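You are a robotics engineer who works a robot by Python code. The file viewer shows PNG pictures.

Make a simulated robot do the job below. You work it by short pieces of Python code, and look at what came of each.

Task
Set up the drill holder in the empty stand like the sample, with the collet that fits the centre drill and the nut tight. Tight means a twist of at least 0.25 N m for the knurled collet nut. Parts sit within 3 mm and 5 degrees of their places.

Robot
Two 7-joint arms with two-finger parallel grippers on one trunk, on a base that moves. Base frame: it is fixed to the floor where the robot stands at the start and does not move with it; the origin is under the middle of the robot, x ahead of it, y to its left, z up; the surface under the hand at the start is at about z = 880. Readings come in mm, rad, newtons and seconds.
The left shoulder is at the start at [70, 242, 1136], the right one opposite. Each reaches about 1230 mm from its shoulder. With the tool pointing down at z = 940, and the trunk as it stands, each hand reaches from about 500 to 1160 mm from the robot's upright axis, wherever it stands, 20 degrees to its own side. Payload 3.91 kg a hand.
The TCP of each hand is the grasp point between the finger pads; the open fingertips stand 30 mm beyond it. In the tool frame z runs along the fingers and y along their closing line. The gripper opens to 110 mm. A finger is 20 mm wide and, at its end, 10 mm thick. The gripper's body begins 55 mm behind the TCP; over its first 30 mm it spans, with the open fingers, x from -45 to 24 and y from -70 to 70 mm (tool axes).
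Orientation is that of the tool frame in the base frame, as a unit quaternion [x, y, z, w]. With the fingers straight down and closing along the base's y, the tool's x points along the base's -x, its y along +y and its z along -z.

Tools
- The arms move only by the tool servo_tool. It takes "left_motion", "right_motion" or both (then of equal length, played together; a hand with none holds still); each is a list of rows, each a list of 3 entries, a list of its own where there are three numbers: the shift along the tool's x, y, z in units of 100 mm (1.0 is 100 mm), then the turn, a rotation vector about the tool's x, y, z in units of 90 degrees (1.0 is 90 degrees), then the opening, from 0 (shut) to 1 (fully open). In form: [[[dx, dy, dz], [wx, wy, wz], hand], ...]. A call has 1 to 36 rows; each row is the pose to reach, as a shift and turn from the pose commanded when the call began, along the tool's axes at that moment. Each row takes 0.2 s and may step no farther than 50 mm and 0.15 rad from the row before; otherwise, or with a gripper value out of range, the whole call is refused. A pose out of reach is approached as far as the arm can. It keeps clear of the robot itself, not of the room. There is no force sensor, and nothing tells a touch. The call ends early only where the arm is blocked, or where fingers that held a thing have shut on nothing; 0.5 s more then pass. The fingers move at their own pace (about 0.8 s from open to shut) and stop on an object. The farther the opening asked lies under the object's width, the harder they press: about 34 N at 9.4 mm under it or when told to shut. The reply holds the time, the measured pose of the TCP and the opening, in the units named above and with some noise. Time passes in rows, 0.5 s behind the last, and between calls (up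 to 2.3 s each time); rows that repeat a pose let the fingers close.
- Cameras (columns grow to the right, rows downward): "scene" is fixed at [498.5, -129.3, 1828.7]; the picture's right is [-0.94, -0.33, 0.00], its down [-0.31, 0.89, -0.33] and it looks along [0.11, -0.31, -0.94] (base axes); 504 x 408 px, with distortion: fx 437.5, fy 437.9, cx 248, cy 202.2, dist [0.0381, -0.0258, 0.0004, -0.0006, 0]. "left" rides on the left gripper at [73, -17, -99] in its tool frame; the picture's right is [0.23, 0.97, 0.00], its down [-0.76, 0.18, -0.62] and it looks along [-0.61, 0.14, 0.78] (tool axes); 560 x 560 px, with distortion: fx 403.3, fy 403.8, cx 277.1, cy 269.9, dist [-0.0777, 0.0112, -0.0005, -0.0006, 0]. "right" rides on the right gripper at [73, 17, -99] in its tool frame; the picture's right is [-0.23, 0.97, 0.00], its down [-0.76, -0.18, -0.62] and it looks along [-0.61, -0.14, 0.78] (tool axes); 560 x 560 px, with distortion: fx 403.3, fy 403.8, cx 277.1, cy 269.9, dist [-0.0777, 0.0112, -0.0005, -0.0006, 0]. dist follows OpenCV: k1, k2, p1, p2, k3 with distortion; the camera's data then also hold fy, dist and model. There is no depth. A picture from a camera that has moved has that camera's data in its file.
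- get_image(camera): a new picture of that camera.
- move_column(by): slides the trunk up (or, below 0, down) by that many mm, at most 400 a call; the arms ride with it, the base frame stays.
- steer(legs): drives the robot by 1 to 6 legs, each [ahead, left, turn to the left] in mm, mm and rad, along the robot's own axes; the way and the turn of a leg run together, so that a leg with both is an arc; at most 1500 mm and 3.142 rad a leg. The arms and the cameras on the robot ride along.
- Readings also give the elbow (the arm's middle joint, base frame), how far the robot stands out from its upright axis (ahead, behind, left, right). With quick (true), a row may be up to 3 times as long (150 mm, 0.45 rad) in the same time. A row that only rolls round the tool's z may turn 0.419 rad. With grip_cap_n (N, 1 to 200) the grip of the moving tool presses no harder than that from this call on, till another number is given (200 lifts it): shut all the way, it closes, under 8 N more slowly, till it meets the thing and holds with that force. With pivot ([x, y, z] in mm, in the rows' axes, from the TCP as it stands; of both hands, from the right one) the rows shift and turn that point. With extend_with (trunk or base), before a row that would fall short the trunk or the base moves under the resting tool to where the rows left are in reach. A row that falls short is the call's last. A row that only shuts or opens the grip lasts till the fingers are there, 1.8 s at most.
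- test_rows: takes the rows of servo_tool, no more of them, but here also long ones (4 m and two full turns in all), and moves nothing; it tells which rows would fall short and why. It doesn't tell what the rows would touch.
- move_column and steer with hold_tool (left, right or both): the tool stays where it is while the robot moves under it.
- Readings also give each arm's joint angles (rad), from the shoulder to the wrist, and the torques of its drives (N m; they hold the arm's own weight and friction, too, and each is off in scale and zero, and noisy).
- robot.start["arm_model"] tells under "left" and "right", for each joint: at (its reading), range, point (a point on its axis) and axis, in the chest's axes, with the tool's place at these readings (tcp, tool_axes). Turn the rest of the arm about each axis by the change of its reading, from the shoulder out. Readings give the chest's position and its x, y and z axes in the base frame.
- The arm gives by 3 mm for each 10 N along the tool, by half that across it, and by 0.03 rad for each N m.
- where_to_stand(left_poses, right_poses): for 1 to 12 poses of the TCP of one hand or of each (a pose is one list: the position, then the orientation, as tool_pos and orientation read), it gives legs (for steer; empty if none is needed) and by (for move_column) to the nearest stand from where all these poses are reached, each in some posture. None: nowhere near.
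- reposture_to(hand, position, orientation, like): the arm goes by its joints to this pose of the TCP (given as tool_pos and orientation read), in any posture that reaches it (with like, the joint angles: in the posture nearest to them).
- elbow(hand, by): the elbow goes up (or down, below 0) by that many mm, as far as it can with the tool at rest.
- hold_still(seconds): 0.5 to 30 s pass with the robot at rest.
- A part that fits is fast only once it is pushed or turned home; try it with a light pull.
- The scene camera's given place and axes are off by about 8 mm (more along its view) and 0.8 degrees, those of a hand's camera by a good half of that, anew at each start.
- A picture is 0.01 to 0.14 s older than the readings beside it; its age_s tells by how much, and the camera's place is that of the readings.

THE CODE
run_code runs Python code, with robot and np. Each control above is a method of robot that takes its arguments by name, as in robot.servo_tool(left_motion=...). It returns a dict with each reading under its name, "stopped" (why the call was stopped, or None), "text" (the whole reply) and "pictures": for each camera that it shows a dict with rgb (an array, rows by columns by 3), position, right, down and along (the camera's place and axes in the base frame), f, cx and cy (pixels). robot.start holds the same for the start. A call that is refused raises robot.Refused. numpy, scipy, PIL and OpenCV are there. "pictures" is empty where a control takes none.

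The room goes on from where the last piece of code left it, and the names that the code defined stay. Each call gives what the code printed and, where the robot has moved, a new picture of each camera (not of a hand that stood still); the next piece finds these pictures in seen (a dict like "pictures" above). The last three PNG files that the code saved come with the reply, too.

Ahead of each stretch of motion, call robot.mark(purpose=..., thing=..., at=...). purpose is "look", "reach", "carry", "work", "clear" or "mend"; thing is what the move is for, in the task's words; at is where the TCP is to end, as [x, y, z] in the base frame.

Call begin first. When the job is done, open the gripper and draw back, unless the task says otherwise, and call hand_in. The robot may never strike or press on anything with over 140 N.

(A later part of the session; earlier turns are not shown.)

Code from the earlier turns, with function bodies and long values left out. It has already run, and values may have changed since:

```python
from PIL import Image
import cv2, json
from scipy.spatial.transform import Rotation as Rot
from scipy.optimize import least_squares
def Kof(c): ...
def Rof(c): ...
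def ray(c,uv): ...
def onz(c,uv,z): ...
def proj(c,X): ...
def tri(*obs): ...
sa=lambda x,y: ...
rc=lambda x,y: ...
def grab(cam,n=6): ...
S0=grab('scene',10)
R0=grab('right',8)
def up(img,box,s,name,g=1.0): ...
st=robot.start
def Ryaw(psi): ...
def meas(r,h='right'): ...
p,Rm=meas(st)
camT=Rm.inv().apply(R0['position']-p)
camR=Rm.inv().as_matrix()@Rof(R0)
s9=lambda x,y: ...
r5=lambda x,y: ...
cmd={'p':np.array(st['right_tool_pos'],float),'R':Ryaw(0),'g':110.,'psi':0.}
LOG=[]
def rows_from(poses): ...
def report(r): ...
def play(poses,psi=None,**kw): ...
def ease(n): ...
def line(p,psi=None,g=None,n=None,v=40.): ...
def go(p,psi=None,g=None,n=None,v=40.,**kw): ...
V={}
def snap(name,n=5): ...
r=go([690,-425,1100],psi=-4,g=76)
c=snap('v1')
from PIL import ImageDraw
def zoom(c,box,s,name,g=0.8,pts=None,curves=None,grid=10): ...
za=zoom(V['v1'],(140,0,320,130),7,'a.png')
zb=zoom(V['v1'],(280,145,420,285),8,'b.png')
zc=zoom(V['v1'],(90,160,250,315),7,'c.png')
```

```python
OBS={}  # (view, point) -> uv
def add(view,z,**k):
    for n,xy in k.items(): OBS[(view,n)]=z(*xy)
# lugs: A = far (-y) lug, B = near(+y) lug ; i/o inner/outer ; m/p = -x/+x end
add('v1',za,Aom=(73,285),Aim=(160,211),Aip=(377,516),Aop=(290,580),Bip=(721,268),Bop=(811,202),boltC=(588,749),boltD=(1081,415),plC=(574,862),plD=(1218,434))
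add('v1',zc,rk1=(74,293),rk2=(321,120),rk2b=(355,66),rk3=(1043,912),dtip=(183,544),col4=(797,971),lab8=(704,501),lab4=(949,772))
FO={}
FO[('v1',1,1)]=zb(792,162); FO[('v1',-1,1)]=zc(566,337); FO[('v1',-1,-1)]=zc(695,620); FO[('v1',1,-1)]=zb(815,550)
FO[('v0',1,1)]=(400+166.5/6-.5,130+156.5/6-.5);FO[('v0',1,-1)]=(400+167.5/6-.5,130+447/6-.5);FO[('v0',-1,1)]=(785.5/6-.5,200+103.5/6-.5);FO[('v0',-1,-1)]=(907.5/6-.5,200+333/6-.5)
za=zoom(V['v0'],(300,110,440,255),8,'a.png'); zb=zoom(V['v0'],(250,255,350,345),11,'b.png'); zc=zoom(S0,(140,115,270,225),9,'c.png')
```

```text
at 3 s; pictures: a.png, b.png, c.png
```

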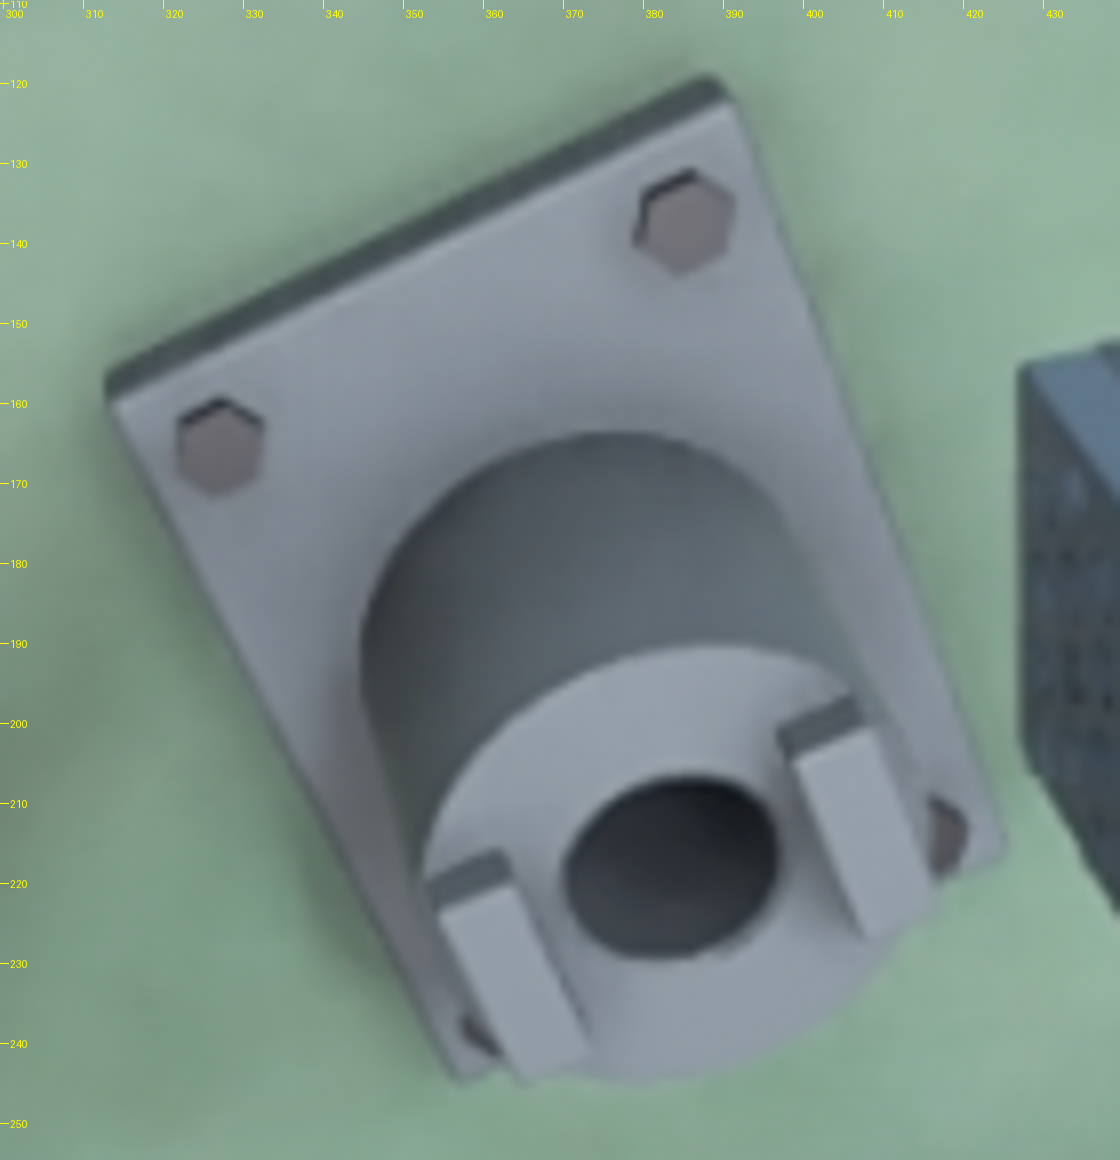

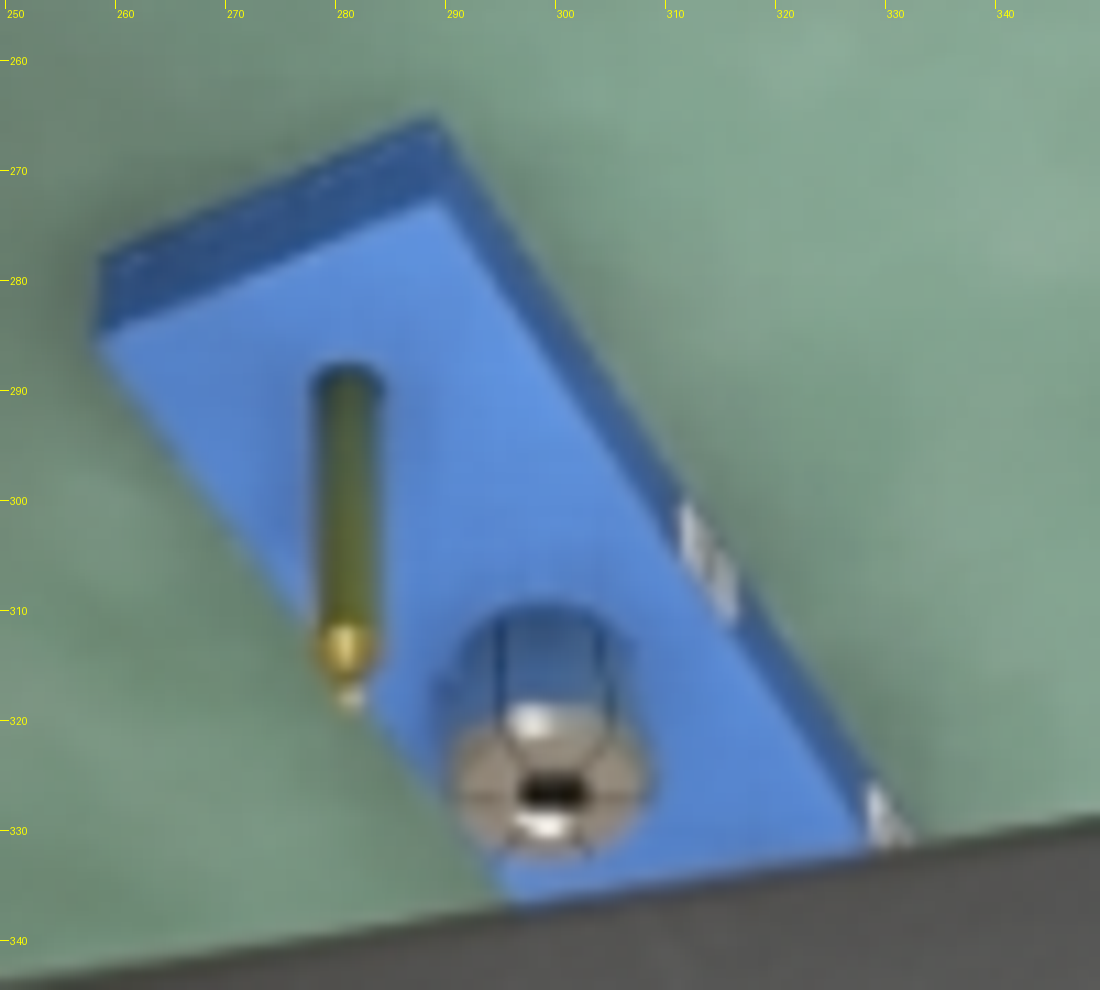

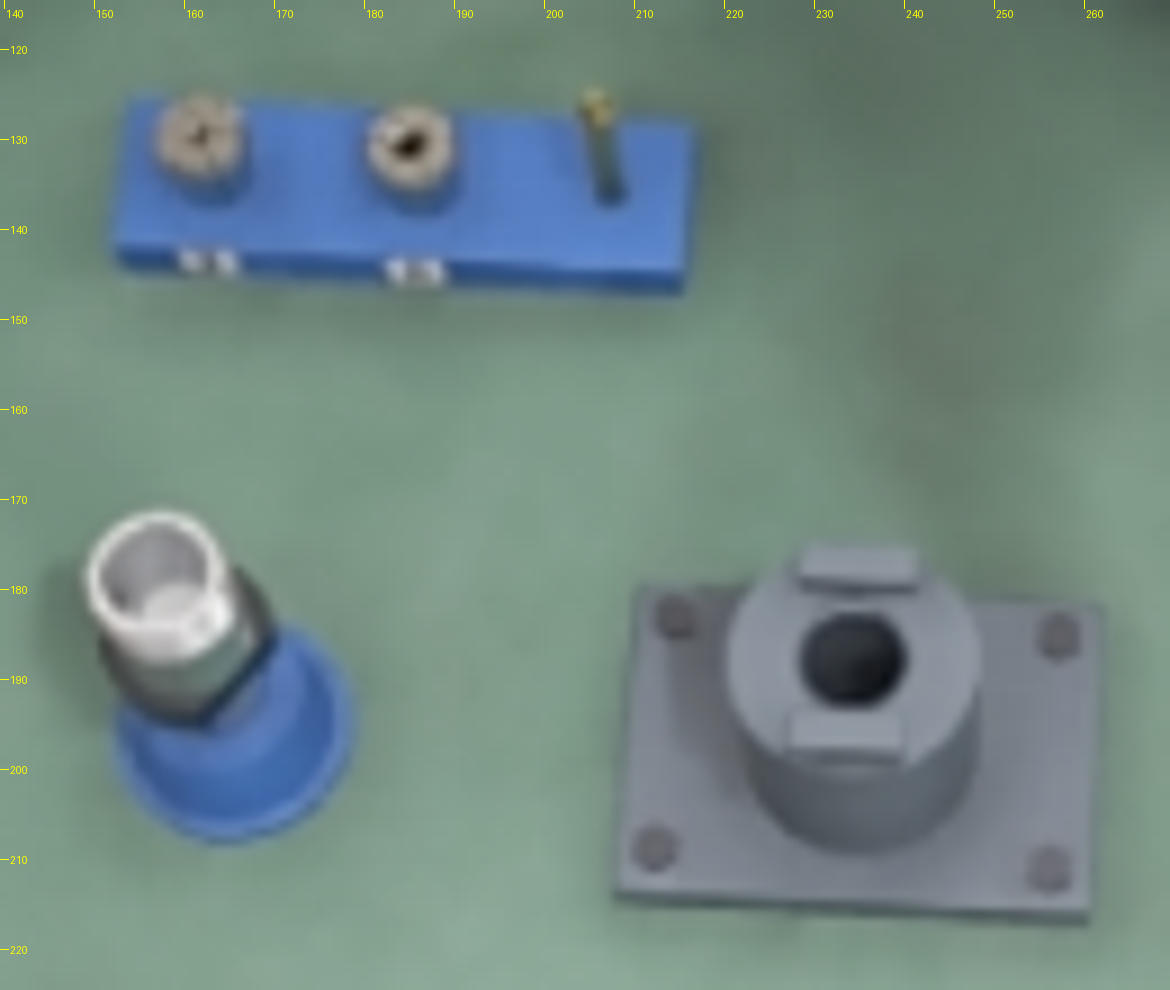

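```python
add('v0',za,Aom=(439,912),Aim=(512,882),Aip=(591,1056),Aop=(523,1086),Bim=(791,762),Bom=(869,727),Bip=(869,941),Bop=(941,910),boltA=(220,452),boltB=(686,229),plC=(459,1085),plD=(1008,855),plA=(110,402),plB=(732,99))
add('v0',zb,rk1=(95,341),rk2=(440,197),rk2b=(436,113),dtip=(348,700),col8=(549,803),lab8=(709,562))
V['s0']=S0
add('s0',zc,rk1=(696,122),rk2=(686,269),rk2b=(684,295),rk3=(114,244),col4=(199,135),col8=(411,145),lab8=(415,271),lab4=(208,262),boltA=(1058,636),boltB=(1049,868),boltC=(675,618),boltD=(654,847),plA=(1104,603),plB=(1090,911),plC=(638,584),plD=(614,888),dtip=(594,93),Bom=(901,750),Bop=(789,746),Aom=(917,549),Aop=(803,545))
NT=np.array([73,17,-99.]); _r=np.array([-0.2272,0.9738,0]);_r/=np.linalg.norm(_r);_a=np.array([-0.6058,-0.1413,0.783]);_a-=_r*(_a@_r);_a/=np.linalg.norm(_a); NR=np.stack([_r,np.cross(_a,_r),_a],1)
def toolpose(c):
    R=Rof(c)@NR.T; return np.array(c['position'])-R@NT,R
from scipy.ndimage import map_coordinates, gaussian_filter
def circ(C,ang):
    ang=np.radians(ang); return np.stack([C[0]+C[3]*np.cos(ang),C[1]+C[3]*np.sin(ang),np.full(len(ang),C[2])],1)
def mkcam(c,p,R): 
    d={k:c[k] for k in ('f','fy','cx','cy','dist','rgb')}; d.update(position=p,right=R[:,0],down=R[:,1],along=R[:,2]); return d
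def fproj(c,p,R,X):
    Y=(np.atleast_2d(X)-p)@R; x=Y[:,0]/Y[:,2];y=Y[:,1]/Y[:,2];k1,k2,p1,p2,k3=c['dist'];r2=x*x+y*y;f=1+k1*r2+k2*r2*r2
    return np.stack([c['f']*(x*f+2*p1*x*y+p2*(r2+2*x*x))+c['cx'],c['fy']*(y*f+p1*(r2+2*y*y)+2*p2*x*y)+c['cy']],1)
def undist(c,uv):
    p=cv2.undistortPointsIter(np.array(uv,float).reshape(-1,1,2),Kof(c),np.array(c['dist']),None,None,(3,50,1e-10))[:,0]; return np.c_[p,np.ones(len(p))]
PAR={'mt':np.zeros(3),'mr':np.zeros(3),'st':np.zeros(3),'sr':np.zeros(3),'fg':np.array([9.,30,0])}
CO={} # (view,circle)-> edge pts
def mount(P_=None):
    P_=P_ or PAR; return NT+P_['mt'],Rot.from_rotvec(P_['mr'],degrees=True).as_matrix()@NR
_tp={}
def tpose(v,P_=None):
    P_=P_ or PAR
    if v not in _tp: _tp[v]=toolpose(V[v])
    p,R=_tp[v]; e=P_.get('e_'+v,np.zeros(6)); return p+e[:3],Rot.from_rotvec(e[3:],degrees=True).as_matrix()@R
def cpose(v,P_=None):
    P_=P_ or PAR;c=V[v]
    if v[0]=='s': return c['position']+P_['st'],Rot.from_rotvec(P_['sr'],degrees=True).as_matrix()@Rof(c)
    p,R=tpose(v,P_); t,M=mount(P_); return p+R@t,R@M
def cam(v): return mkcam(V[v],*cpose(v))
EXTRA=[]; SIGV=[0.4,0.08]
def BA(verbose=True):
    names={}
    for (v,n) in OBS: names.setdefault(n,[]).append(v)
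    pts=[n for n in names if len(names[n])>1]
    for n in pts:
        if 'p_'+n not in PAR: PAR['p_'+n]=tri(*[(cam(v),OBS[(v,n)]) for v in names[n]])[0]
    views=sorted({v for v,n in OBS}|{v for v,n in CO})
    for v in views:
        if v[0]!='s': PAR.setdefault('e_'+v,np.zeros(6))
    keys=['mt','mr','st','sr','fg']+['e_'+v for v in views if v[0]!='s']+['p_'+n for n in pts]+sorted({'c_'+n for v,n in CO})
    sz=np.cumsum([0]+[len(PAR[k]) for k in keys]); x0=np.concatenate([PAR[k] for k in keys])
    U={k:undist(V[k[0]],e) for k,e in CO.items()}
    def res(x,det=None):
        Q=dict(PAR); Q.update({k:x[sz[i]:sz[i+1]] for i,k in enumerate(keys)})
        out=[Q['mt']/2.7,Q['mr']/0.3,Q['st']/6,Q['sr']/0.5,(Q['fg']-[9.3,30,0])/[1,1,.5]]
        cp={v:cpose(v,Q) for v in views}
        for v in views:
            if v[0]!='s': out.append(Q['e_'+v]/np.repeat(SIGV,3))
            ns=[n for (w,n) in OBS if w==v and n in pts]
            if ns:
                e=fproj(V[v],*cp[v],np.array([Q['p_'+n] for n in ns]))-np.array([OBS[(v,n)] for n in ns]); out.append(e.ravel()/0.4)
                if det is not None: det.update({(v,n):x for n,x in zip(ns,e)})
        t,M=mount(Q)
        for (v,sy,sx),uv in FO.items():
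            w=V[v]['r']['right_gripper_width']; e=fproj(V[v],t,M,np.array([sx*Q['fg'][0],sy*(w/2+Q['fg'][2]),Q['fg'][1]]))[0]-uv; out.append(e/(0.7 if sx>0 else 1.5))
            if det is not None: det[(v,sy,sx)]=e
        for (v,n),u in U.items():
            p,R=cp[v];C=Q['c_'+n];d=u@R.T;X=p+d*((C[2]-p[2])/d[:,2])[:,None];a=np.degrees(np.arctan2(X[:,1]-C[1],X[:,0]-C[0]))
            q=fproj(V[v],p,R,circ(C,a));tq=fproj(V[v],p,R,circ(C,a+.5))-q;tq/=np.linalg.norm(tq,axis=1)[:,None];dd=CO[(v,n)]-q
            e=dd[:,0]*tq[:,1]-dd[:,1]*tq[:,0]; out.append(e/(0.3*np.sqrt(max(1,len(e)/8))))
            if det is not None: det[(v,'c_'+n)]=np.array([np.sqrt(np.mean(e**2))])
        for k in keys:
            if k[:2]=='c_': out.append((Q[k]-PAR[k])/50)
        for f in EXTRA: out.append(np.atleast_1d(f(Q)))
        return np.concatenate(out)
    s=least_squares(res,x0,loss='soft_l1',f_scale=2,max_nfev=25)
    cov=np.linalg.pinv(s.jac.T@s.jac); sd=np.sqrt(np.diag(cov)); det={};res(s.x,det)
    for i,k in enumerate(keys):
        PAR[k]=s.x[sz[i]:sz[i+1]]
        if verbose is True or (verbose and k[:2] not in ('p_','e_')): print(k,PAR[k],'+-',sd[sz[i]:sz[i+1]])
    print('cost',s.cost,'big',{k:e.round(1).tolist() for k,e in det.items() if np.linalg.norm(e)>0.8})
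EXTRA.append(lambda Q:np.array([Q['p_'+n][2]-Q['p_Aim'][2] for n in ['Aom','Aip','Aop','Bip','Bop','Bom']]+[Q['p_'+n][2]-Q['p_boltA'][2] for n in ['boltB','boltC','boltD']]+[Q['p_'+n][2]-Q['p_plA'][2] for n in ['plB','plC','plD']]+[Q['p_'+n][2]-Q['p_rk1'][2] for n in ['rk2','rk3']])/0.15)
BA()
```

```text
mt [-1.29 -0.47  1.43] +- [0.87 0.64 1.54]
mr [-0.04  0.15 -0.25] +- [0.2  0.22 0.15]
st [-1.93 -0.21  2.37] +- [4.42 4.11 4.6 ]
sr [-0.01 -0.39 -1.06] +- [0.26 0.27 0.23]
fg [ 9.34 30.99 -0.73] +- [0.21 1.1  0.45]
e_v0 [-0.26 -0.21  0.23 -0.13  0.21 -0.03] +- [0.42 0.41 0.41 0.11 0.14 0.08]
e_v1 [ 1.32  1.68 -0.52  0.3  -0.27  0.  ] +- [0.94 0.94 0.5  0.18 0.18 0.08]
p_Aom [ 632.42 -479.    943.63] +- [1.44 1.03 2.43]
p_Aim [ 629.7  -470.07  943.64] +- [1.42 1.03 2.43]
p_Aip [ 656.32 -462.75  943.65] +- [1.51 1.07 2.43]
p_Aop [ 658.9  -471.62  943.66] +- [1.52 1.07 2.43]
p_Bip [ 646.98 -428.88  943.65] +- [1.48 1.09 2.44]
p_Bop [ 644.57 -420.37  943.64] +- [1.48 1.11 2.44]
p_boltC [ 710.79 -479.18  817.94] +- [ 6.68  5.8  26.43]
p_boltD [ 682.67 -405.31  855.63] +- [2.14 1.52 6.51]
p_plC [ 709.77 -473.77  869.68] +- [1.98 1.4  3.21]
p_plD [ 686.39 -391.61  869.67] +- [1.89 1.5  3.21]
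p_rk1 [ 741.92 -604.81  874.25] +- [2.12 1.64 3.16]
p_rk2 [ 729.76 -561.55  874.27] +- [2.04 1.48 3.16]
p_rk2b [ 728.96 -560.65  860.81] +- [2.12 1.55 3.39]
p_rk3 [ 879.45 -520.42  874.2 ] +- [3.06 1.72 3.16]
p_dtip [ 754.31 -577.07  927.41] +- [2.06 1.45 2.84]
p_col4 [ 863.71 -551.31  893.41] +- [3.9  2.53 4.85]
p_lab8 [ 799.62 -541.63  867.42] +- [2.58 1.66 3.57]
p_lab4 [ 864.34 -532.08  852.9 ] +- [6.88 3.84 9.7 ]
p_Bom [ 618.17 -427.78  943.62] +- [1.45 1.14 2.44]
p_boltA [ 608.17 -493.5   855.54] +- [3.09 1.34 6.51]
p_boltB [ 590.09 -429.5   856.42] +- [2.83 1.75 6.53]
p_plA [ 592.72 -506.34  869.65] +- [1.53 1.24 3.21]
p_plB [ 570.22 -424.17  869.64] +- [1.45 1.3  3.21]
p_col8 [ 808.79 -564.25  893.89] +- [3.42 1.67 4.02]
cost 642.6697081372156 big {('s0', 'col4'): [-0.6, -0.9], ('s0', 'col8'): [-0.9, -0.2], ('s0', 'lab4'): [-1.6, -0.5], ('s0', 'boltA'): [-2.8, 1.4], ('s0', 'boltB'): [-2.9, 2.0], ('s0', 'boltC'): [-1.3, 2.0], ('s0', 'boltD'): [0.3, 2.0], ('s0', 'Bom'): [1.1, -0.4], ('s0', 'Bop'): [0.9, -0.5], ('s0', 'Aom'): [0.6, -0.9], ('s0', 'Aop'): [0.8, -1.0], ('v0', 'boltA'): [-0.5, -0.7], ('v0', 'boltB'): [-0.9, -0.6], ('v0', 'plD'): [0.1, -1.1], ('v1', 'boltC'): [-0.8, 0.7], ('v1', 1, 1): [-1.1, 0.1], ('v1', -1, 1): [0.9, 0.1], ('v1', 1, -1): [-0.0, -1.6], ('v0', 1, -1): [0.6, -1.1], ('v0', -1, 1): [-1.5, 0.4], ('v0', -1, -1): [-1.4, 1.5]}
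at 3 s; pictures: none, as the robot has not moved
```

```python
import scipy.optimize as so
def least_squares(f,x0,**k):
    return so.least_squares(f,x0,method='lm')
BA()
def edges(c,C,angs,sign=0,w=2.0,ch=None,thr=2.0):
    # sign +1: brighter outward
    im=c['rgb'].astype(float); im=im.mean(2) if ch is None else im@np.array(ch,float)
    angs=np.array(angs,float); q=proj(c,circ(C,angs)); t=proj(c,circ(C,angs+.5))-q; n=np.stack([t[:,1],-t[:,0]],1); n/=np.linalg.norm(n,axis=1)[:,None]
    o=proj(c,circ([C[0],C[1],C[2],C[3]+.5],angs))-q; n*=np.sign((n*o).sum(1))[:,None]
    s=np.arange(-w-1,w+1.01,.1); out=[]
    for a,b in zip(q,n):
        xy=a+s[:,None]*b
        if xy.min()<1 or xy[:,0].max()>im.shape[1]-2 or xy[:,1].max()>im.shape[0]-2: continue
        pr=np.mean([map_coordinates(im,[xy[:,1]+k*b[0],xy[:,0]-k*b[1]],order=1) for k in (-.7,0,.7)],0); g=gaussian_filter(pr,5,order=1)*10
        g=np.abs(g) if sign==0 else g*sign; g2=g[10:-10]; i=np.argmax(g2)
        if 0<i<len(g2)-1 and g2[i]>thr: out.append(xy[i+10])
    return np.array(out)
c1=cam('v1');c0=cam('v0');cs=cam('s0')
print('hole',tri((c1,(204.5,30.3)),(c0,(383.5,218)),(cs,(234.3,187.8))))
print('htop',tri((c1,(341.2,257.8)),(cs,(157,178.3))))
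print('cup',tri((c1,(327.8,188.5)),(cs,(165.5,195.5)),(c0,r5(872,672))))
```

```text
mt [ 0.83  0.81 -2.17] +- [0.72 0.51 1.3 ]
mr [ 0.32 -0.01 -0.17] +- [0.17 0.19 0.11]
st [-2.13 -5.22 -5.39] +- [3.78 3.68 3.71]
sr [-0.34 -0.15 -0.83] +- [0.24 0.24 0.17]
fg [ 9.62 30.14  0.32] +- [0.19 0.94 0.36]
e_v0 [ 0.02 -0.19  0.06 -0.02  0.01  0.02] +- [0.39 0.37 0.38 0.07 0.07 0.07]
e_v1 [-0.01  0.21 -0.04  0.01 -0.01 -0.03] +- [0.39 0.37 0.38 0.07 0.08 0.07]
p_Aom [ 628.53 -479.97  953.36] +- [0.86 0.66 1.71]
p_Aim [ 625.94 -471.12  953.38] +- [0.86 0.64 1.71]
p_Aip [ 652.09 -463.95  953.38] +- [0.88 0.64 1.71]
p_Aop [ 654.57 -472.73  953.41] +- [0.89 0.66 1.71]
p_Bip [ 642.92 -430.65  953.38] +- [0.87 0.61 1.71]
p_Bop [ 640.5  -422.37  953.39] +- [0.87 0.61 1.71]
p_boltC [ 690.56 -467.97  888.79] +- [1.14 0.91 2.33]
p_boltD [ 673.56 -408.01  888.79] +- [1.08 0.81 2.33]
p_plC [ 702.6  -474.8   885.85] +- [1.13 0.88 2.12]
p_plD [ 679.92 -395.27  885.87] +- [1.07 0.83 2.12]
p_rk1 [ 734.21 -602.52  890.02] +- [1.26 1.15 2.14]
p_rk2 [ 722.28 -560.23  890.03] +- [1.2  1.   2.14]
p_rk2b [ 722.47 -560.4   874.61] +- [1.28 1.1  2.35]
p_rk3 [ 866.68 -519.84  890.02] +- [1.74 1.09 2.14]
p_dtip [ 747.73 -576.27  939.11] +- [1.24 1.03 2.07]
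p_col4 [ 848.69 -547.53  913.15] +- [2.51 1.72 3.44]
p_lab8 [ 790.31 -541.13  882.91] +- [1.55 1.13 2.53]
p_lab4 [ 844.48 -526.97  881.19] +- [2.66 1.73 4.01]
p_Bom [ 614.37 -429.81  953.38] +- [0.91 0.7  1.71]
p_boltA [ 596.07 -494.44  888.79] +- [1.14 0.86 2.32]
p_boltB [ 579.33 -434.44  888.79] +- [1.09 0.85 2.32]
p_plA [ 587.76 -507.06  885.86] +- [1.01 0.88 2.12]
p_plB [ 565.69 -427.37  885.87] +- [0.96 0.85 2.12]
p_col8 [ 796.28 -562.71  912.23] +- [1.88 1.12 2.62]
cost 18.6605678179595 big {('v1', 1, -1): [0.6, -1.3], ('v0', -1, -1): [-0.4, 1.3]}
hole (array([ 634.33, -451.32,  943.82]), [0.44, 0.17, 0.59])
htop (array([ 789.7 , -408.14,  975.86]), [0.5, 0.5])
cup (array([ 789.43, -407.68,  873.91]), [1.02, 0.85, 0.27])
at 3 s; pictures: none, as the robot has not moved
```

```python
def fitc(v,name,angs,sign=0,w=2.0,C=None,it=3,ch=None,thr=2.0,keep=True):
    c=cam(v); C=np.array(PAR['c_'+name] if C is None else C,float)
    for i in range(it):
        e=edges(c,C,angs,sign,w if i==0 else min(w,1.5),ch,thr); X=np.array([onz(c,u,C[2]) for u in e])
        s=so.least_squares(lambda x:np.hypot(X[:,0]-x[0],X[:,1]-x[1])-x[2],C[[0,1,3]],loss='soft_l1',f_scale=.15); C=np.array([s.x[0],s.x[1],C[2],s.x[2]])
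    ok=np.abs(s.fun)<max(0.15,3*1.48*np.median(np.abs(s.fun)))
    if keep: CO[(v,name)]=e[ok]; PAR.setdefault('c_'+name,C)
    print(v,name,C,'n',ok.sum(),'/',len(angs),'rms',round(float(s.fun[ok].std()),3)); fitc.last=e[ok]; return C
A=np.arange(0,360,8)
for v in ('v1','v0','s0'): fitc(v,'hole',A,1,C=[634.3,-451.3,943.5,12.3])
for v in ('v1',): fitc(v,'h_in0',A,1,C=[789.7,-408.1,976,12.8]); fitc(v,'h_out0',np.arange(-80,80,6),-1,C=[789.7,-408.1,976,15.5])
fitc('v0','stop',np.arange(140,250,5),-1,C=[634.3,-451.3,944,29]);fitc('v1','stop',np.arange(-25,60,5),-1,C=[634.3,-451.3,944,29])
EXTRA.append(lambda Q:(Q['c_hole'][:2]-Q['c_stop'][:2])/0.05)
BA(1)
c1=cam('v1')
zb=lambda x,y:(280+(x+.5)/8-.5,145+(y+.5)/8-.5)
H=PAR['c_h_in0']
for z in (930,935,940):
    a,b=onz(c1,zb(322,532),z),onz(c1,zb(614,546),z); print(z,a,b,np.degrees(np.arctan2(*(b-a)[1::-1])),np.linalg.norm(b-a),np.linalg.norm((a+b)[:2]/2-[789.7,-408.1]),np.linalg.norm(a[:2]-[789.7,-408.1]),np.linalg.norm(b[:2]-[789.7,-408.1]))
for z in (920,925,930):
    a,b=onz(c1,zb(316,473),z),onz(c1,zb(602,487),z); print(z,a,b,np.degrees(np.arctan2(*(b-a)[1::-1])))
AA=np.arange(0,360,5)
zoom(c1,(280,145,420,285),8,'b.png',curves=[proj(c1,circ([789.7,-408.1,z,r_],AA)) for z,r_ in [(976,15.5),(976,12.8),(962,16),(936,22),(927,22),(905,21),(877,28)]])
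```

```text
v1 hole [ 634.48 -451.34  943.5    12.82] n 45 / 45 rms 0.055
v0 hole [ 634.58 -451.2   943.5    12.84] n 44 / 45 rms 0.149
s0 hole [ 634.89 -451.42  943.5    12.76] n 45 / 45 rms 0.256
v1 h_in0 [ 789.69 -407.89  976.     12.8 ] n 45 / 45 rms 0.073
v1 h_out0 [ 789.92 -407.88  976.     14.92] n 27 / 27 rms 0.112
v0 stop [ 635.23 -451.09  944.     30.26] n 22 / 22 rms 0.08
Traceback (most recent call last):
  File "code10", line 13, in <module>
    fitc('v0','stop',np.arange(140,250,5),-1,C=[634.3,-451.3,944,29]);fitc('v1','stop',np.arange(-25,60,5),-1,C=[634.3,-451.3,944,29])
                                                                      ~~~~^^^^^^^^^^^^^^^^^^^^^^^^^^^^^^^^^^^^^^^^^^^^^^^^^^^^^^^^^^^^
  File "code10", line 6, in fitc
    s=so.least_squares(lambda x:np.hypot(X[:,0]-x[0],X[:,1]-x[1])-x[2],C[[0,1,3]],loss='soft_l1',f_scale=.15); C=np.array([s.x[0],s.x[1],C[2],s.x[2]])
  File "code10", line 6, in <lambda>
    s=so.least_squares(lambda x:np.hypot(X[:,0]-x[0],X[:,1]-x[1])-x[2],C[[0,1,3]],loss='soft_l1',f_scale=.15); C=np.array([s.x[0],s.x[1],C[2],s.x[2]])
                                         ~^^^^^
IndexError: too many indices for array: array is 1-dimensional, but 2 were indexed
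at 3 s; pictures: none, as the robot has not moved
```

```python
fitc('v1','stop',np.arange(-25,60,5),-1,C=[634.5,-451.3,944,30])
EXTRA.append(lambda Q:(Q['c_hole'][:2]-Q['c_stop'][:2])/0.05)
OBS[('v1','htop0')]=proj(c1,[789.75,-407.89,976])[0]; OBS[('s0','htop0')]=(157,178.3)
EXTRA.append(lambda Q:np.r_[Q['c_h_in0'][:3]-Q['p_htop0'],Q['c_h_out0'][:3]-Q['p_htop0']]/0.1)
BA(1)
c1=cam('v1')
zb=lambda x,y:(280+(x+.5)/8-.5,145+(y+.5)/8-.5)
H=PAR['c_h_in0']
for z in (930,935,940):
    a,b=onz(c1,zb(322,532),z),onz(c1,zb(614,546),z); print(z,a,b,np.degrees(np.arctan2(*(b-a)[1::-1])),np.linalg.norm(b-a),np.linalg.norm((a+b)[:2]/2-H[:2]),np.linalg.norm(a[:2]-H[:2]),np.linalg.norm(b[:2]-H[:2]))
for z in (920,925,930):
    a,b=onz(c1,zb(316,473),z),onz(c1,zb(602,487),z); print(z,a,b,np.degrees(np.arctan2(*(b-a)[1::-1])))
AA=np.arange(0,360,5)
zoom(c1,(280,145,420,285),8,'b.png',curves=[proj(c1,circ([H[0],H[1],z,r_],AA)) for z,r_ in [(H[2],15),(H[2],12.8),(962,16),(936,22),(927,22),(905,21),(877,28)]])
```

```text
v1 stop [ 634.57 -451.41  944.     30.12] n 17 / 17 rms 0.046
mt [ 0.79  0.8  -2.19] +- [0.7  0.49 1.29]
mr [ 0.31  0.   -0.16] +- [0.16 0.17 0.11]
st [-3.2  -4.57 -6.  ] +- [3.53 3.35 3.57]
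sr [-0.39 -0.19 -0.79] +- [0.22 0.23 0.16]
fg [ 9.62 30.13  0.32] +- [0.19 0.94 0.36]
c_h_in0 [ 789.25 -407.87  976.56   12.77] +- [1.8  0.65 2.42 0.14]
c_h_out0 [ 789.28 -407.87  976.58   14.98] +- [1.8  0.65 2.43 0.2 ]
c_hole [ 634.43 -451.26  943.71   12.81] +- [0.85 0.59 1.69 0.07]
c_stop [ 634.43 -451.26  944.93   30.05] +- [0.85 0.59 1.65 0.12]
cost 23.062555500897318 big {('v1', 1, -1): [0.6, -1.3], ('v0', -1, -1): [-0.4, 1.3]}
930 [ 775.67 -416.41  930.  ] [ 785.09 -389.54  930.  ] 70.67603315460559 28.474535312866283 10.131262508587369 16.042043288347667 18.79727075435235
935 [ 772.7  -416.12  935.  ] [ 781.95 -389.74  935.  ] 70.6760331546056 27.949445011317845 12.903953831612275 18.48529213167389 19.542358148487978
940 [ 769.74 -415.82  940.  ] [ 778.82 -389.95  940.  ] 70.67603315460576 27.42435470976926 15.779673729368813 21.066664788469986 20.742214354415697
920 [ 774.89 -416.06  920.  ] [ 784.35 -389.12  920.  ] 70.66012591036696
925 [ 772.05 -415.78  925.  ] [ 781.33 -389.32  925.  ] 70.66012591036684
930 [ 769.2 -415.5  930. ] [ 778.32 -389.53  930.  ] 70.66012591036684
at 3 s; pictures: b.png
```

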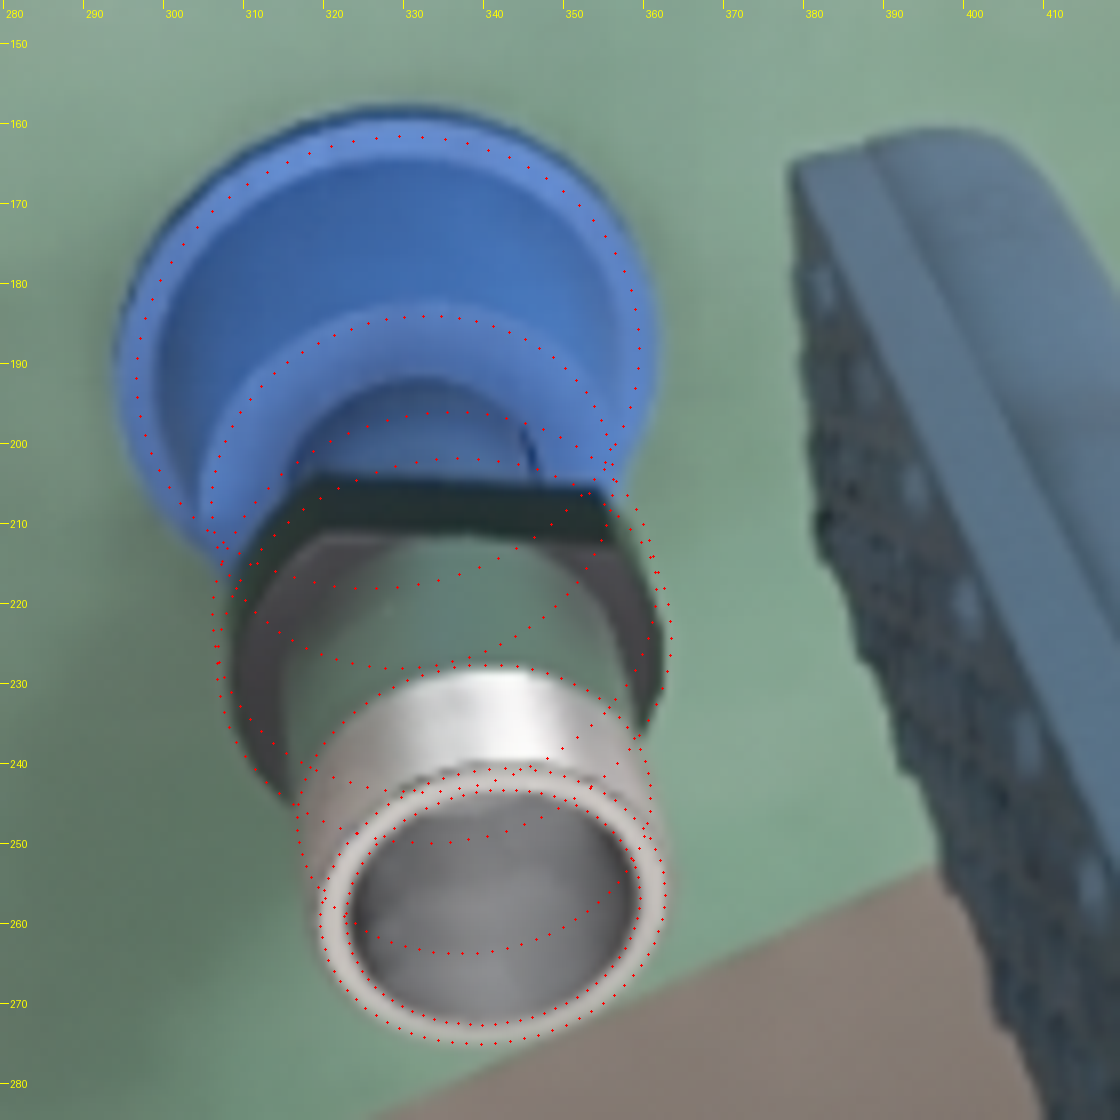

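```python
def state(v):
    p,R=toolpose(V[v]); c=V[v]['cmd']; e=(Rot.from_matrix(R)*c['R'].inv()).as_rotvec(degrees=True); print(v,'tool',p,'off',p-c['p'],'rot',e); return p-c['p'],e
state('v0');off,_=state('v1')
r=go(np.array([789.3,-407.9,1018])-off,psi=-10,g=56)
c=snap('v2'); state('v2'); c2=cam('v2')
z2=zoom(c2,(160,60,400,300),5,'a.png',curves=[proj(c2,circ([H[0],H[1],z,r_],AA)) for z,r_ in [(H[2],15),(H[2],12.8),(941,21)]])
```

```text
v0 tool [ 492.51 -520.75 1170.73] off [-1.39  0.45 -1.07] rot [-0.05 -0.02 -0.05]
v1 tool [ 687.57 -423.54 1100.14] off [-2.43  1.46  0.14] rot [-0.18 -0.06  0.34]
t 4.8 stop None pos [ 786.8 -405.4 1020.4] cmd [ 791.73 -409.36 1017.86] d [-4.93  3.96  2.54] rot err [-0.23  0.02  0.02] w 56.0
  q [1.443, 1.026, -1.243, 1.738, -1.611, 1.796, -2.271] tau [36.46, 4.53, 18.33, 2.55, -0.08, -0.19, 0.09] base [-1.3, -2.2, -0.001] chest [11.0, -3.7, 1135.5]
v2 camT(meas) [ 70.74  15.78 -98.39] camT(cmd) [  76.33   19.2  -100.84]
v2 tool [ 788.83 -406.91 1019.78] off [-2.9   2.45  1.92] rot [-0.14 -0.01 -0.05]
at 5 s; pictures: scene, right, a.png
```

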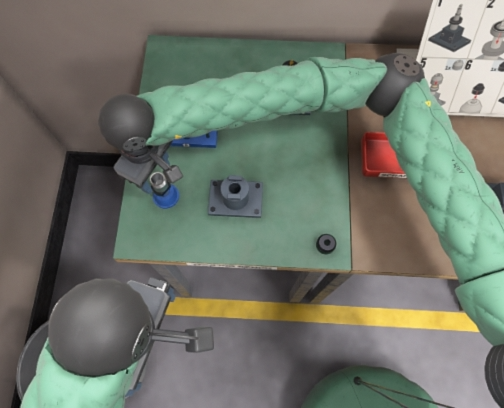

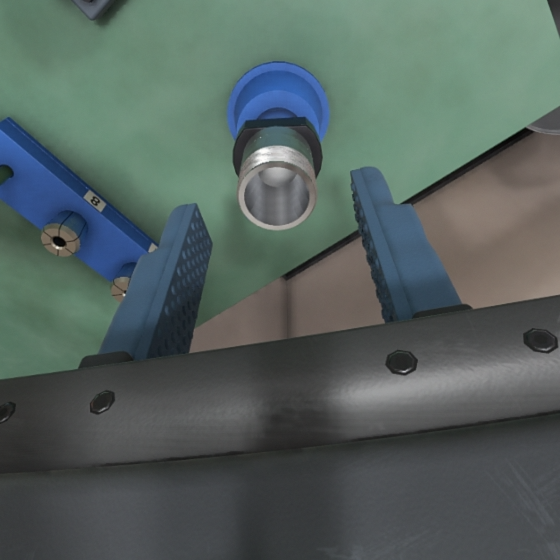

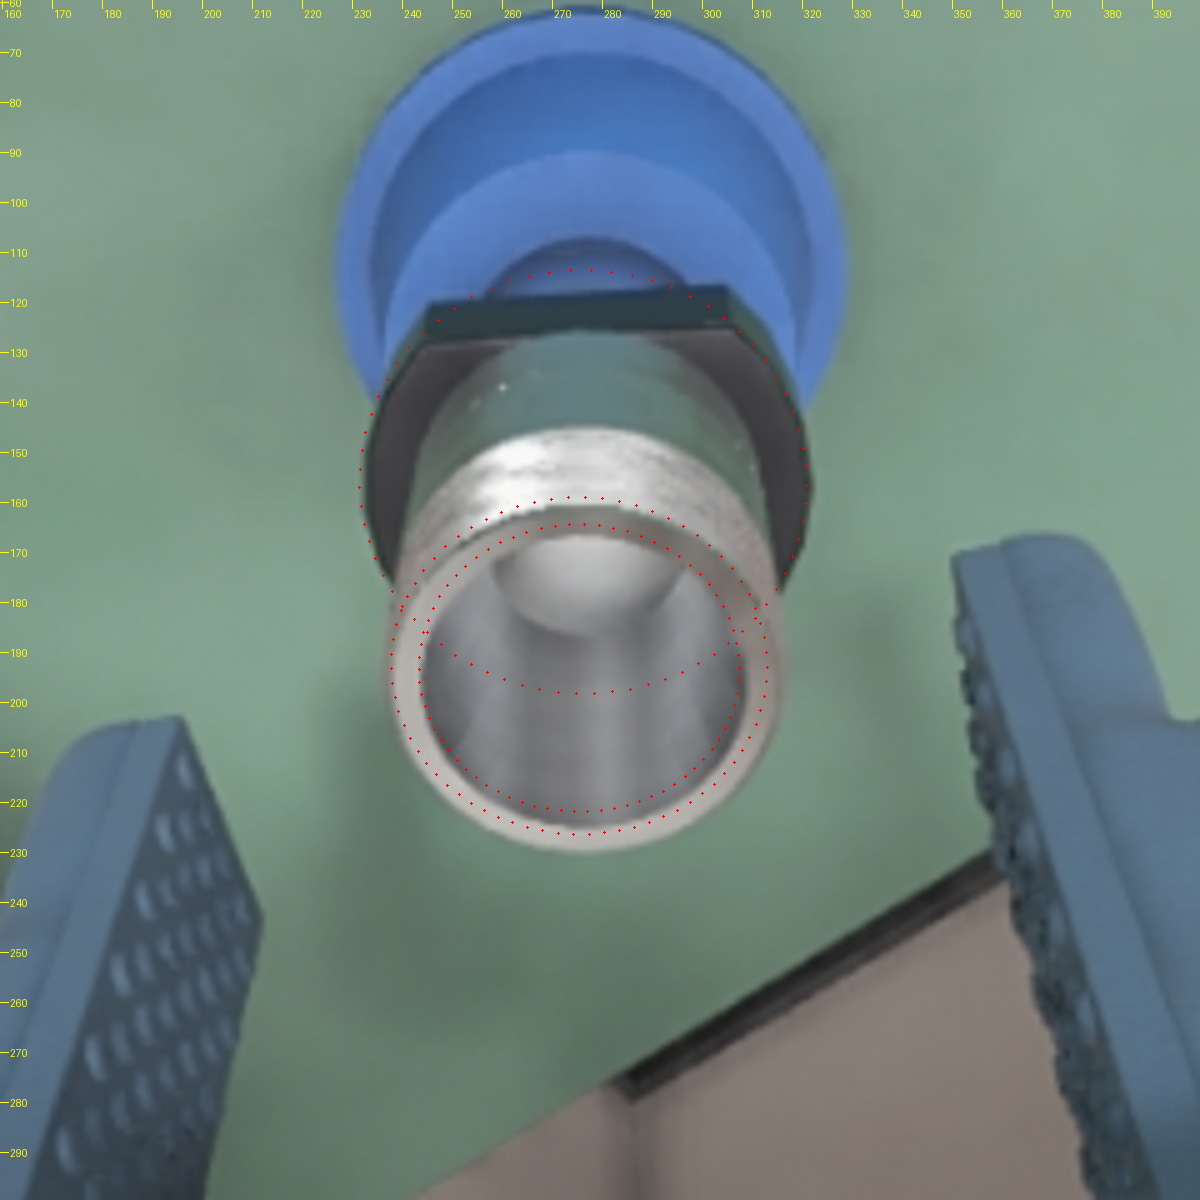

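```python
FO[('v2',1,1)]=z2(951,553); FO[('v2',-1,1)]=z2(182,715); FO[('v2',-1,-1)]=z2(265,917)
fitc('v2','h_in0',A,0,C=[790,-407.8,977.5,12.75]); fitc('v2','h_out0',np.arange(-100,60,6),-1,C=[790,-407.8,977.5,15])
za=zoom(c2,(0,100,170,310),6,'a.png'); zb=zoom(c2,(60,0,140,40),8,'b.png')
S2=grab('scene',4); zoom(S2,(404,0,504,130),8,'c.png')
```

```text
v2 h_in0 [ 790.1  -407.84  977.5    13.  ] n 43 / 45 rms 0.07
v2 h_out0 [ 790.09 -407.89  977.5    15.25] n 27 / 27 rms 0.037
at 5 s; pictures: a.png, b.png, c.png
```

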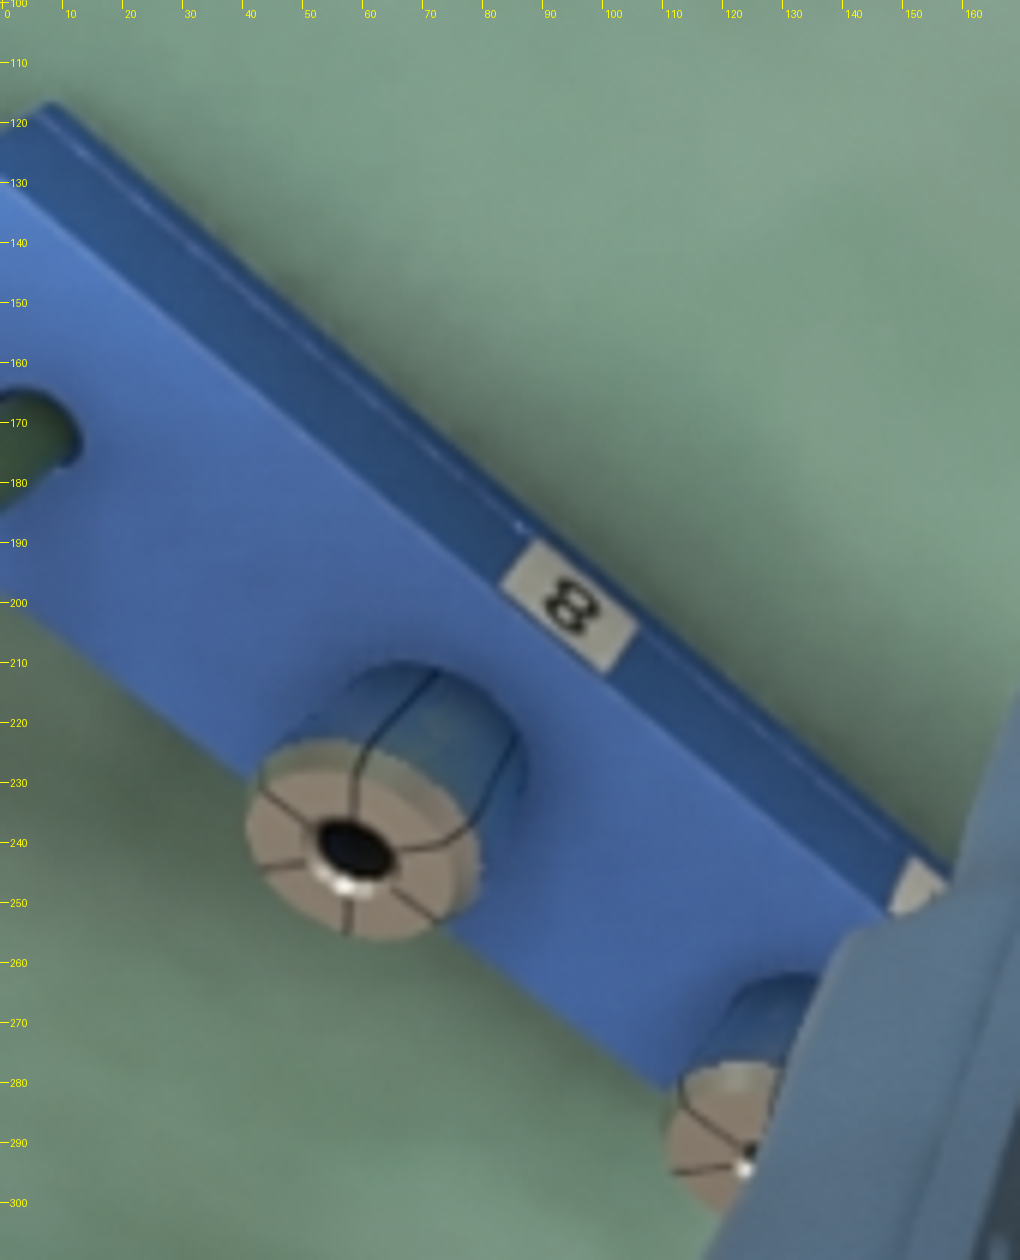

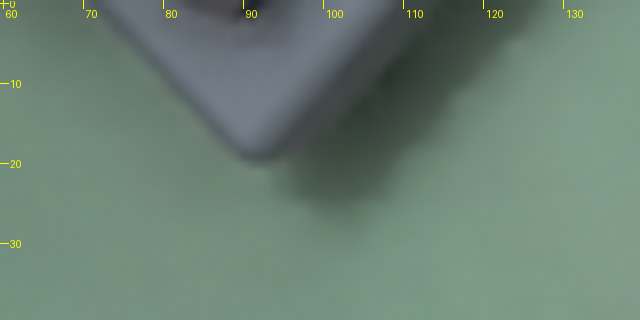

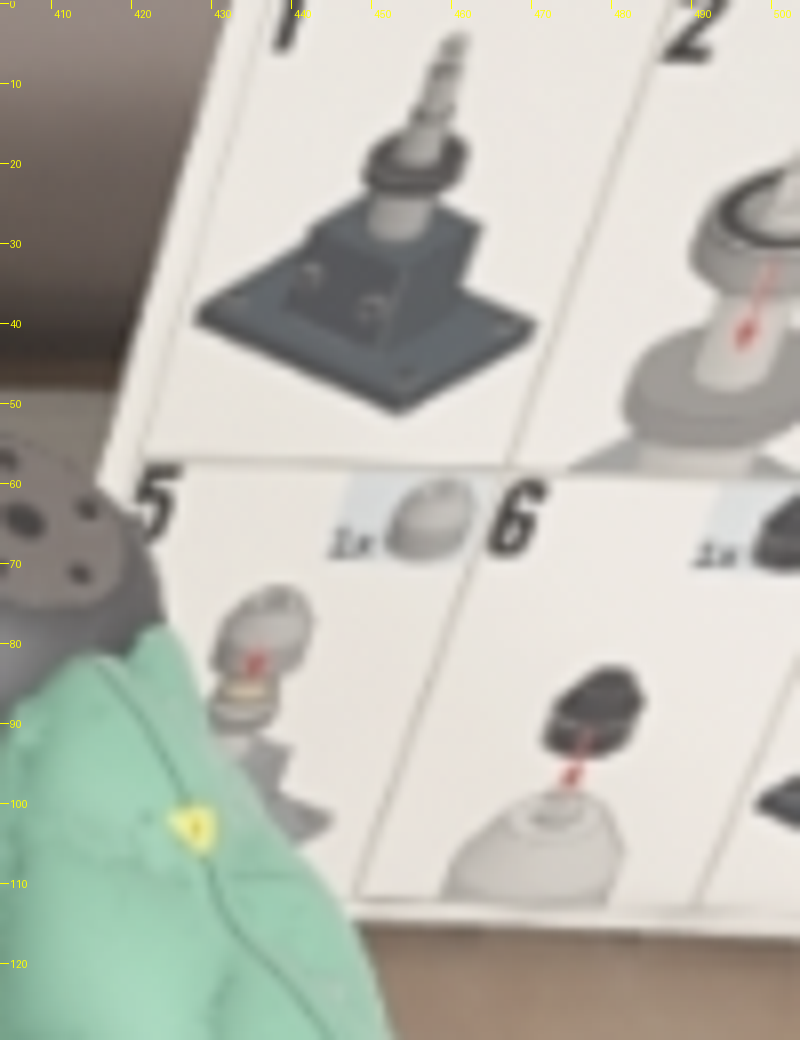

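```python
add('v2',za,rk2b=(52,99),lab8=(569,606),col8=(352,858)); add('v2',zb,plC=(256,170))
OBS.pop(('v1','htop0'));OBS.pop(('s0','htop0')); EXTRA.pop()
EXTRA.append(lambda Q:(Q['c_h_in0'][:3]-Q['c_h_out0'][:3])/0.1)
BA()
c1=cam('v1');c2=cam('v2');H=PAR['c_h_in0']
for z in (940,942,944):
    a,b=onz(c2,z2(421,347),z),onz(c2,z2(731,329),z); print(z,a,b,np.degrees(np.arctan2(*(b-a)[1::-1])),np.linalg.norm(b-a),np.linalg.norm((a+b)[:2]/2-H[:2]),np.linalg.norm(a[:2]-H[:2]),np.linalg.norm(b[:2]-H[:2]))
# bore floor
X=np.array([z2(494,565),z2(520,610),z2(588,636),z2(655,610),z2(684,570)])
for z in (930,935,940,945): print(z,[np.linalg.norm(onz(c2,u,z)[:2]-H[:2]).round(2) for u in X])
D=PAR['p_dtip']
zoom(c1,(100,190,150,245),18,'a.png',curves=[proj(c1,circ([D[0],D[1],z,r_],np.arange(0,360,10))) for z,r_ in [(890,4),(910,4),(930,4)]])
```

```text
mt [ 1.46  0.62 -2.12] +- [0.59 0.39 1.2 ]
mr [ 0.24 -0.26 -0.19] +- [0.14 0.13 0.09]
st [-4.01 -5.36 -5.57] +- [3.43 3.42 3.43]
sr [-0.33 -0.32 -0.84] +- [0.23 0.22 0.15]
fg [ 9.61 30.14  0.41] +- [0.17 0.94 0.28]
e_v0 [ 0.1  -0.17 -0.03 -0.01  0.01  0.04] +- [0.38 0.37 0.38 0.07 0.07 0.07]
e_v1 [ 0.06  0.3   0.56 -0.   -0.04 -0.08] +- [0.31 0.29 0.33 0.06 0.07 0.06]
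e_v2 [-0.14 -0.11 -0.51  0.01  0.    0.03] +- [0.36 0.34 0.36 0.07 0.08 0.07]
p_Aom [ 629.04 -479.56  954.61] +- [0.64 0.51 1.39]
p_Aim [ 626.46 -470.72  954.63] +- [0.64 0.5  1.39]
p_Aip [ 652.57 -463.59  954.64] +- [0.65 0.49 1.39]
p_Aop [ 655.04 -472.36  954.66] +- [0.65 0.5  1.39]
p_Bip [ 643.43 -430.36  954.64] +- [0.64 0.47 1.39]
p_Bop [ 641.01 -422.1   954.64] +- [0.64 0.47 1.39]
p_boltC [ 691.26 -467.61  890.21] +- [0.82 0.7  1.93]
p_boltD [ 674.32 -407.75  890.21] +- [0.77 0.6  1.93]
p_plC [ 703.46 -474.48  887.3 ] +- [0.71 0.6  1.51]
p_plD [ 680.69 -394.98  887.32] +- [0.72 0.6  1.52]
p_rk1 [ 734.66 -601.73  891.88] +- [0.91 0.87 1.68]
p_rk2 [ 722.77 -559.54  891.89] +- [0.86 0.75 1.68]
p_rk2b [ 722.7  -559.45  876.91] +- [0.77 0.77 1.59]
p_rk3 [ 867.26 -519.56  891.89] +- [1.22 0.8  1.68]
p_dtip [ 747.96 -575.62  940.88] +- [0.94 0.81 1.69]
p_col4 [ 848.75 -546.94  915.49] +- [2.26 1.56 3.16]
p_lab8 [ 789.91 -540.22  886.18] +- [0.85 0.8  1.7 ]
p_lab4 [ 844.55 -526.33  883.83] +- [2.41 1.54 3.71]
p_Bom [ 614.84 -429.53  954.63] +- [0.73 0.57 1.39]
p_boltA [ 596.76 -494.    890.21] +- [0.93 0.69 1.92]
p_boltB [ 580.03 -434.12  890.22] +- [0.89 0.7  1.93]
p_plA [ 588.45 -506.59  887.31] +- [0.77 0.71 1.51]
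p_plB [ 566.4  -427.08  887.32] +- [0.74 0.69 1.52]
p_col8 [ 796.2  -561.96  914.53] +- [0.85 0.85 1.62]
c_h_in0 [ 789.44 -407.69  978.27   12.89] +- [0.9  0.43 1.69 0.1 ]
c_h_out0 [ 789.45 -407.72  978.28   15.11] +- [0.9  0.44 1.69 0.14]
c_hole [ 635.02 -450.94  944.96   12.78] +- [0.62 0.46 1.39 0.06]
c_stop [ 635.02 -450.94  946.05   30.01] +- [0.63 0.46 1.38 0.1 ]
cost 31.983098803856787 big {('v1', 1, -1): [0.7, -1.6], ('v0', 1, -1): [0.2, -0.8], ('v0', -1, -1): [-0.4, 1.1], ('v2', -1, -1): [0.1, 0.9]}
940 [ 770.76 -415.99  940.  ] [ 780.09 -389.61  940.  ] 70.5190053307605 27.977006506244116 14.841113113215794 20.43704103224419 20.35193055339259
942 [ 770.18 -415.55  942.  ] [ 779.4  -389.46  942.  ] 70.5190053307605 27.666692599751602 15.53438207939795 20.799446291352048 20.802404352746763
944 [ 769.6  -415.11  944.  ] [ 778.72 -389.32  944.  ] 70.51900533076044 27.35637869325898 16.227916632638106 21.180632256729517 21.266337279404617
930 [np.float64(15.37), np.float64(18.48), np.float64(20.09), np.float64(18.48), np.float64(16.02)]
935 [np.float64(13.4), np.float64(16.11), np.float64(17.52), np.float64(16.14), np.float64(14.08)]
940 [np.float64(11.58), np.float64(13.79), np.float64(14.96), np.float64(13.85), np.float64(12.28)]
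945 [np.float64(10.0), np.float64(11.54), np.float64(12.39), np.float64(11.65), np.float64(10.72)]
at 5 s; pictures: a.png
```

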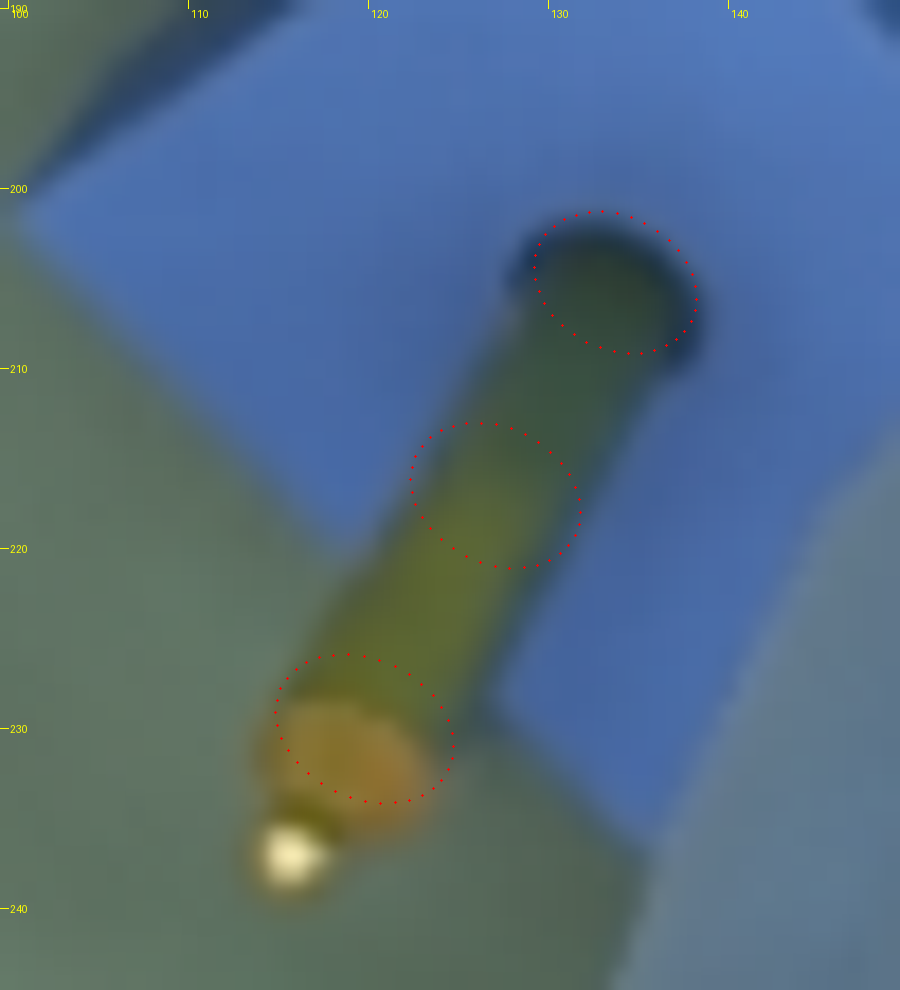

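```python
def offs(v): return tpose(v)[0]-V[v]['cmd']['p']
off=offs('v2')
robot.mark(purpose='reach',thing='drill holder',at=[789.5,-407.7,978])
poses,psi=line(np.array([789.45,-407.7,978])-off,n=4)
poses.append((poses[-1][0],poses[-1][1],0))
r=play(poses,psi)
c=snap('v3'); state('v3'); c3=cam('v3')
z3=zoom(c3,(180,70,380,330),4.5,'a.png',curves=[proj(c3,circ([H[0],H[1],z,r_],AA)) for z,r_ in [(H[2],15.1),(H[2],12.9),(943,21)]])
```

```text
t 6.9 stop None pos [ 788.8 -407.5  977.7] cmd [ 792.49 -410.04  976.59] d [-3.69  2.54  1.11] rot err [0.12 0.1  0.02] w 31.4
  q [1.393, 1.033, -1.253, 1.744, -1.639, 1.742, -2.279] tau [36.55, 6.95, 18.35, 2.54, -0.22, 0.09, 0.09] base [-1.3, -2.2, -0.001] chest [11.1, -3.6, 1135.4]
v3 camT(meas) [ 72.06  16.67 -98.51] camT(cmd) [ 75.93  18.34 -99.81]
v3 tool [ 789.54 -408.03  977.14] off [-2.95  2.01  0.55] rot [0.1  0.18 0.02]
at 7 s; pictures: scene, right, a.png
```

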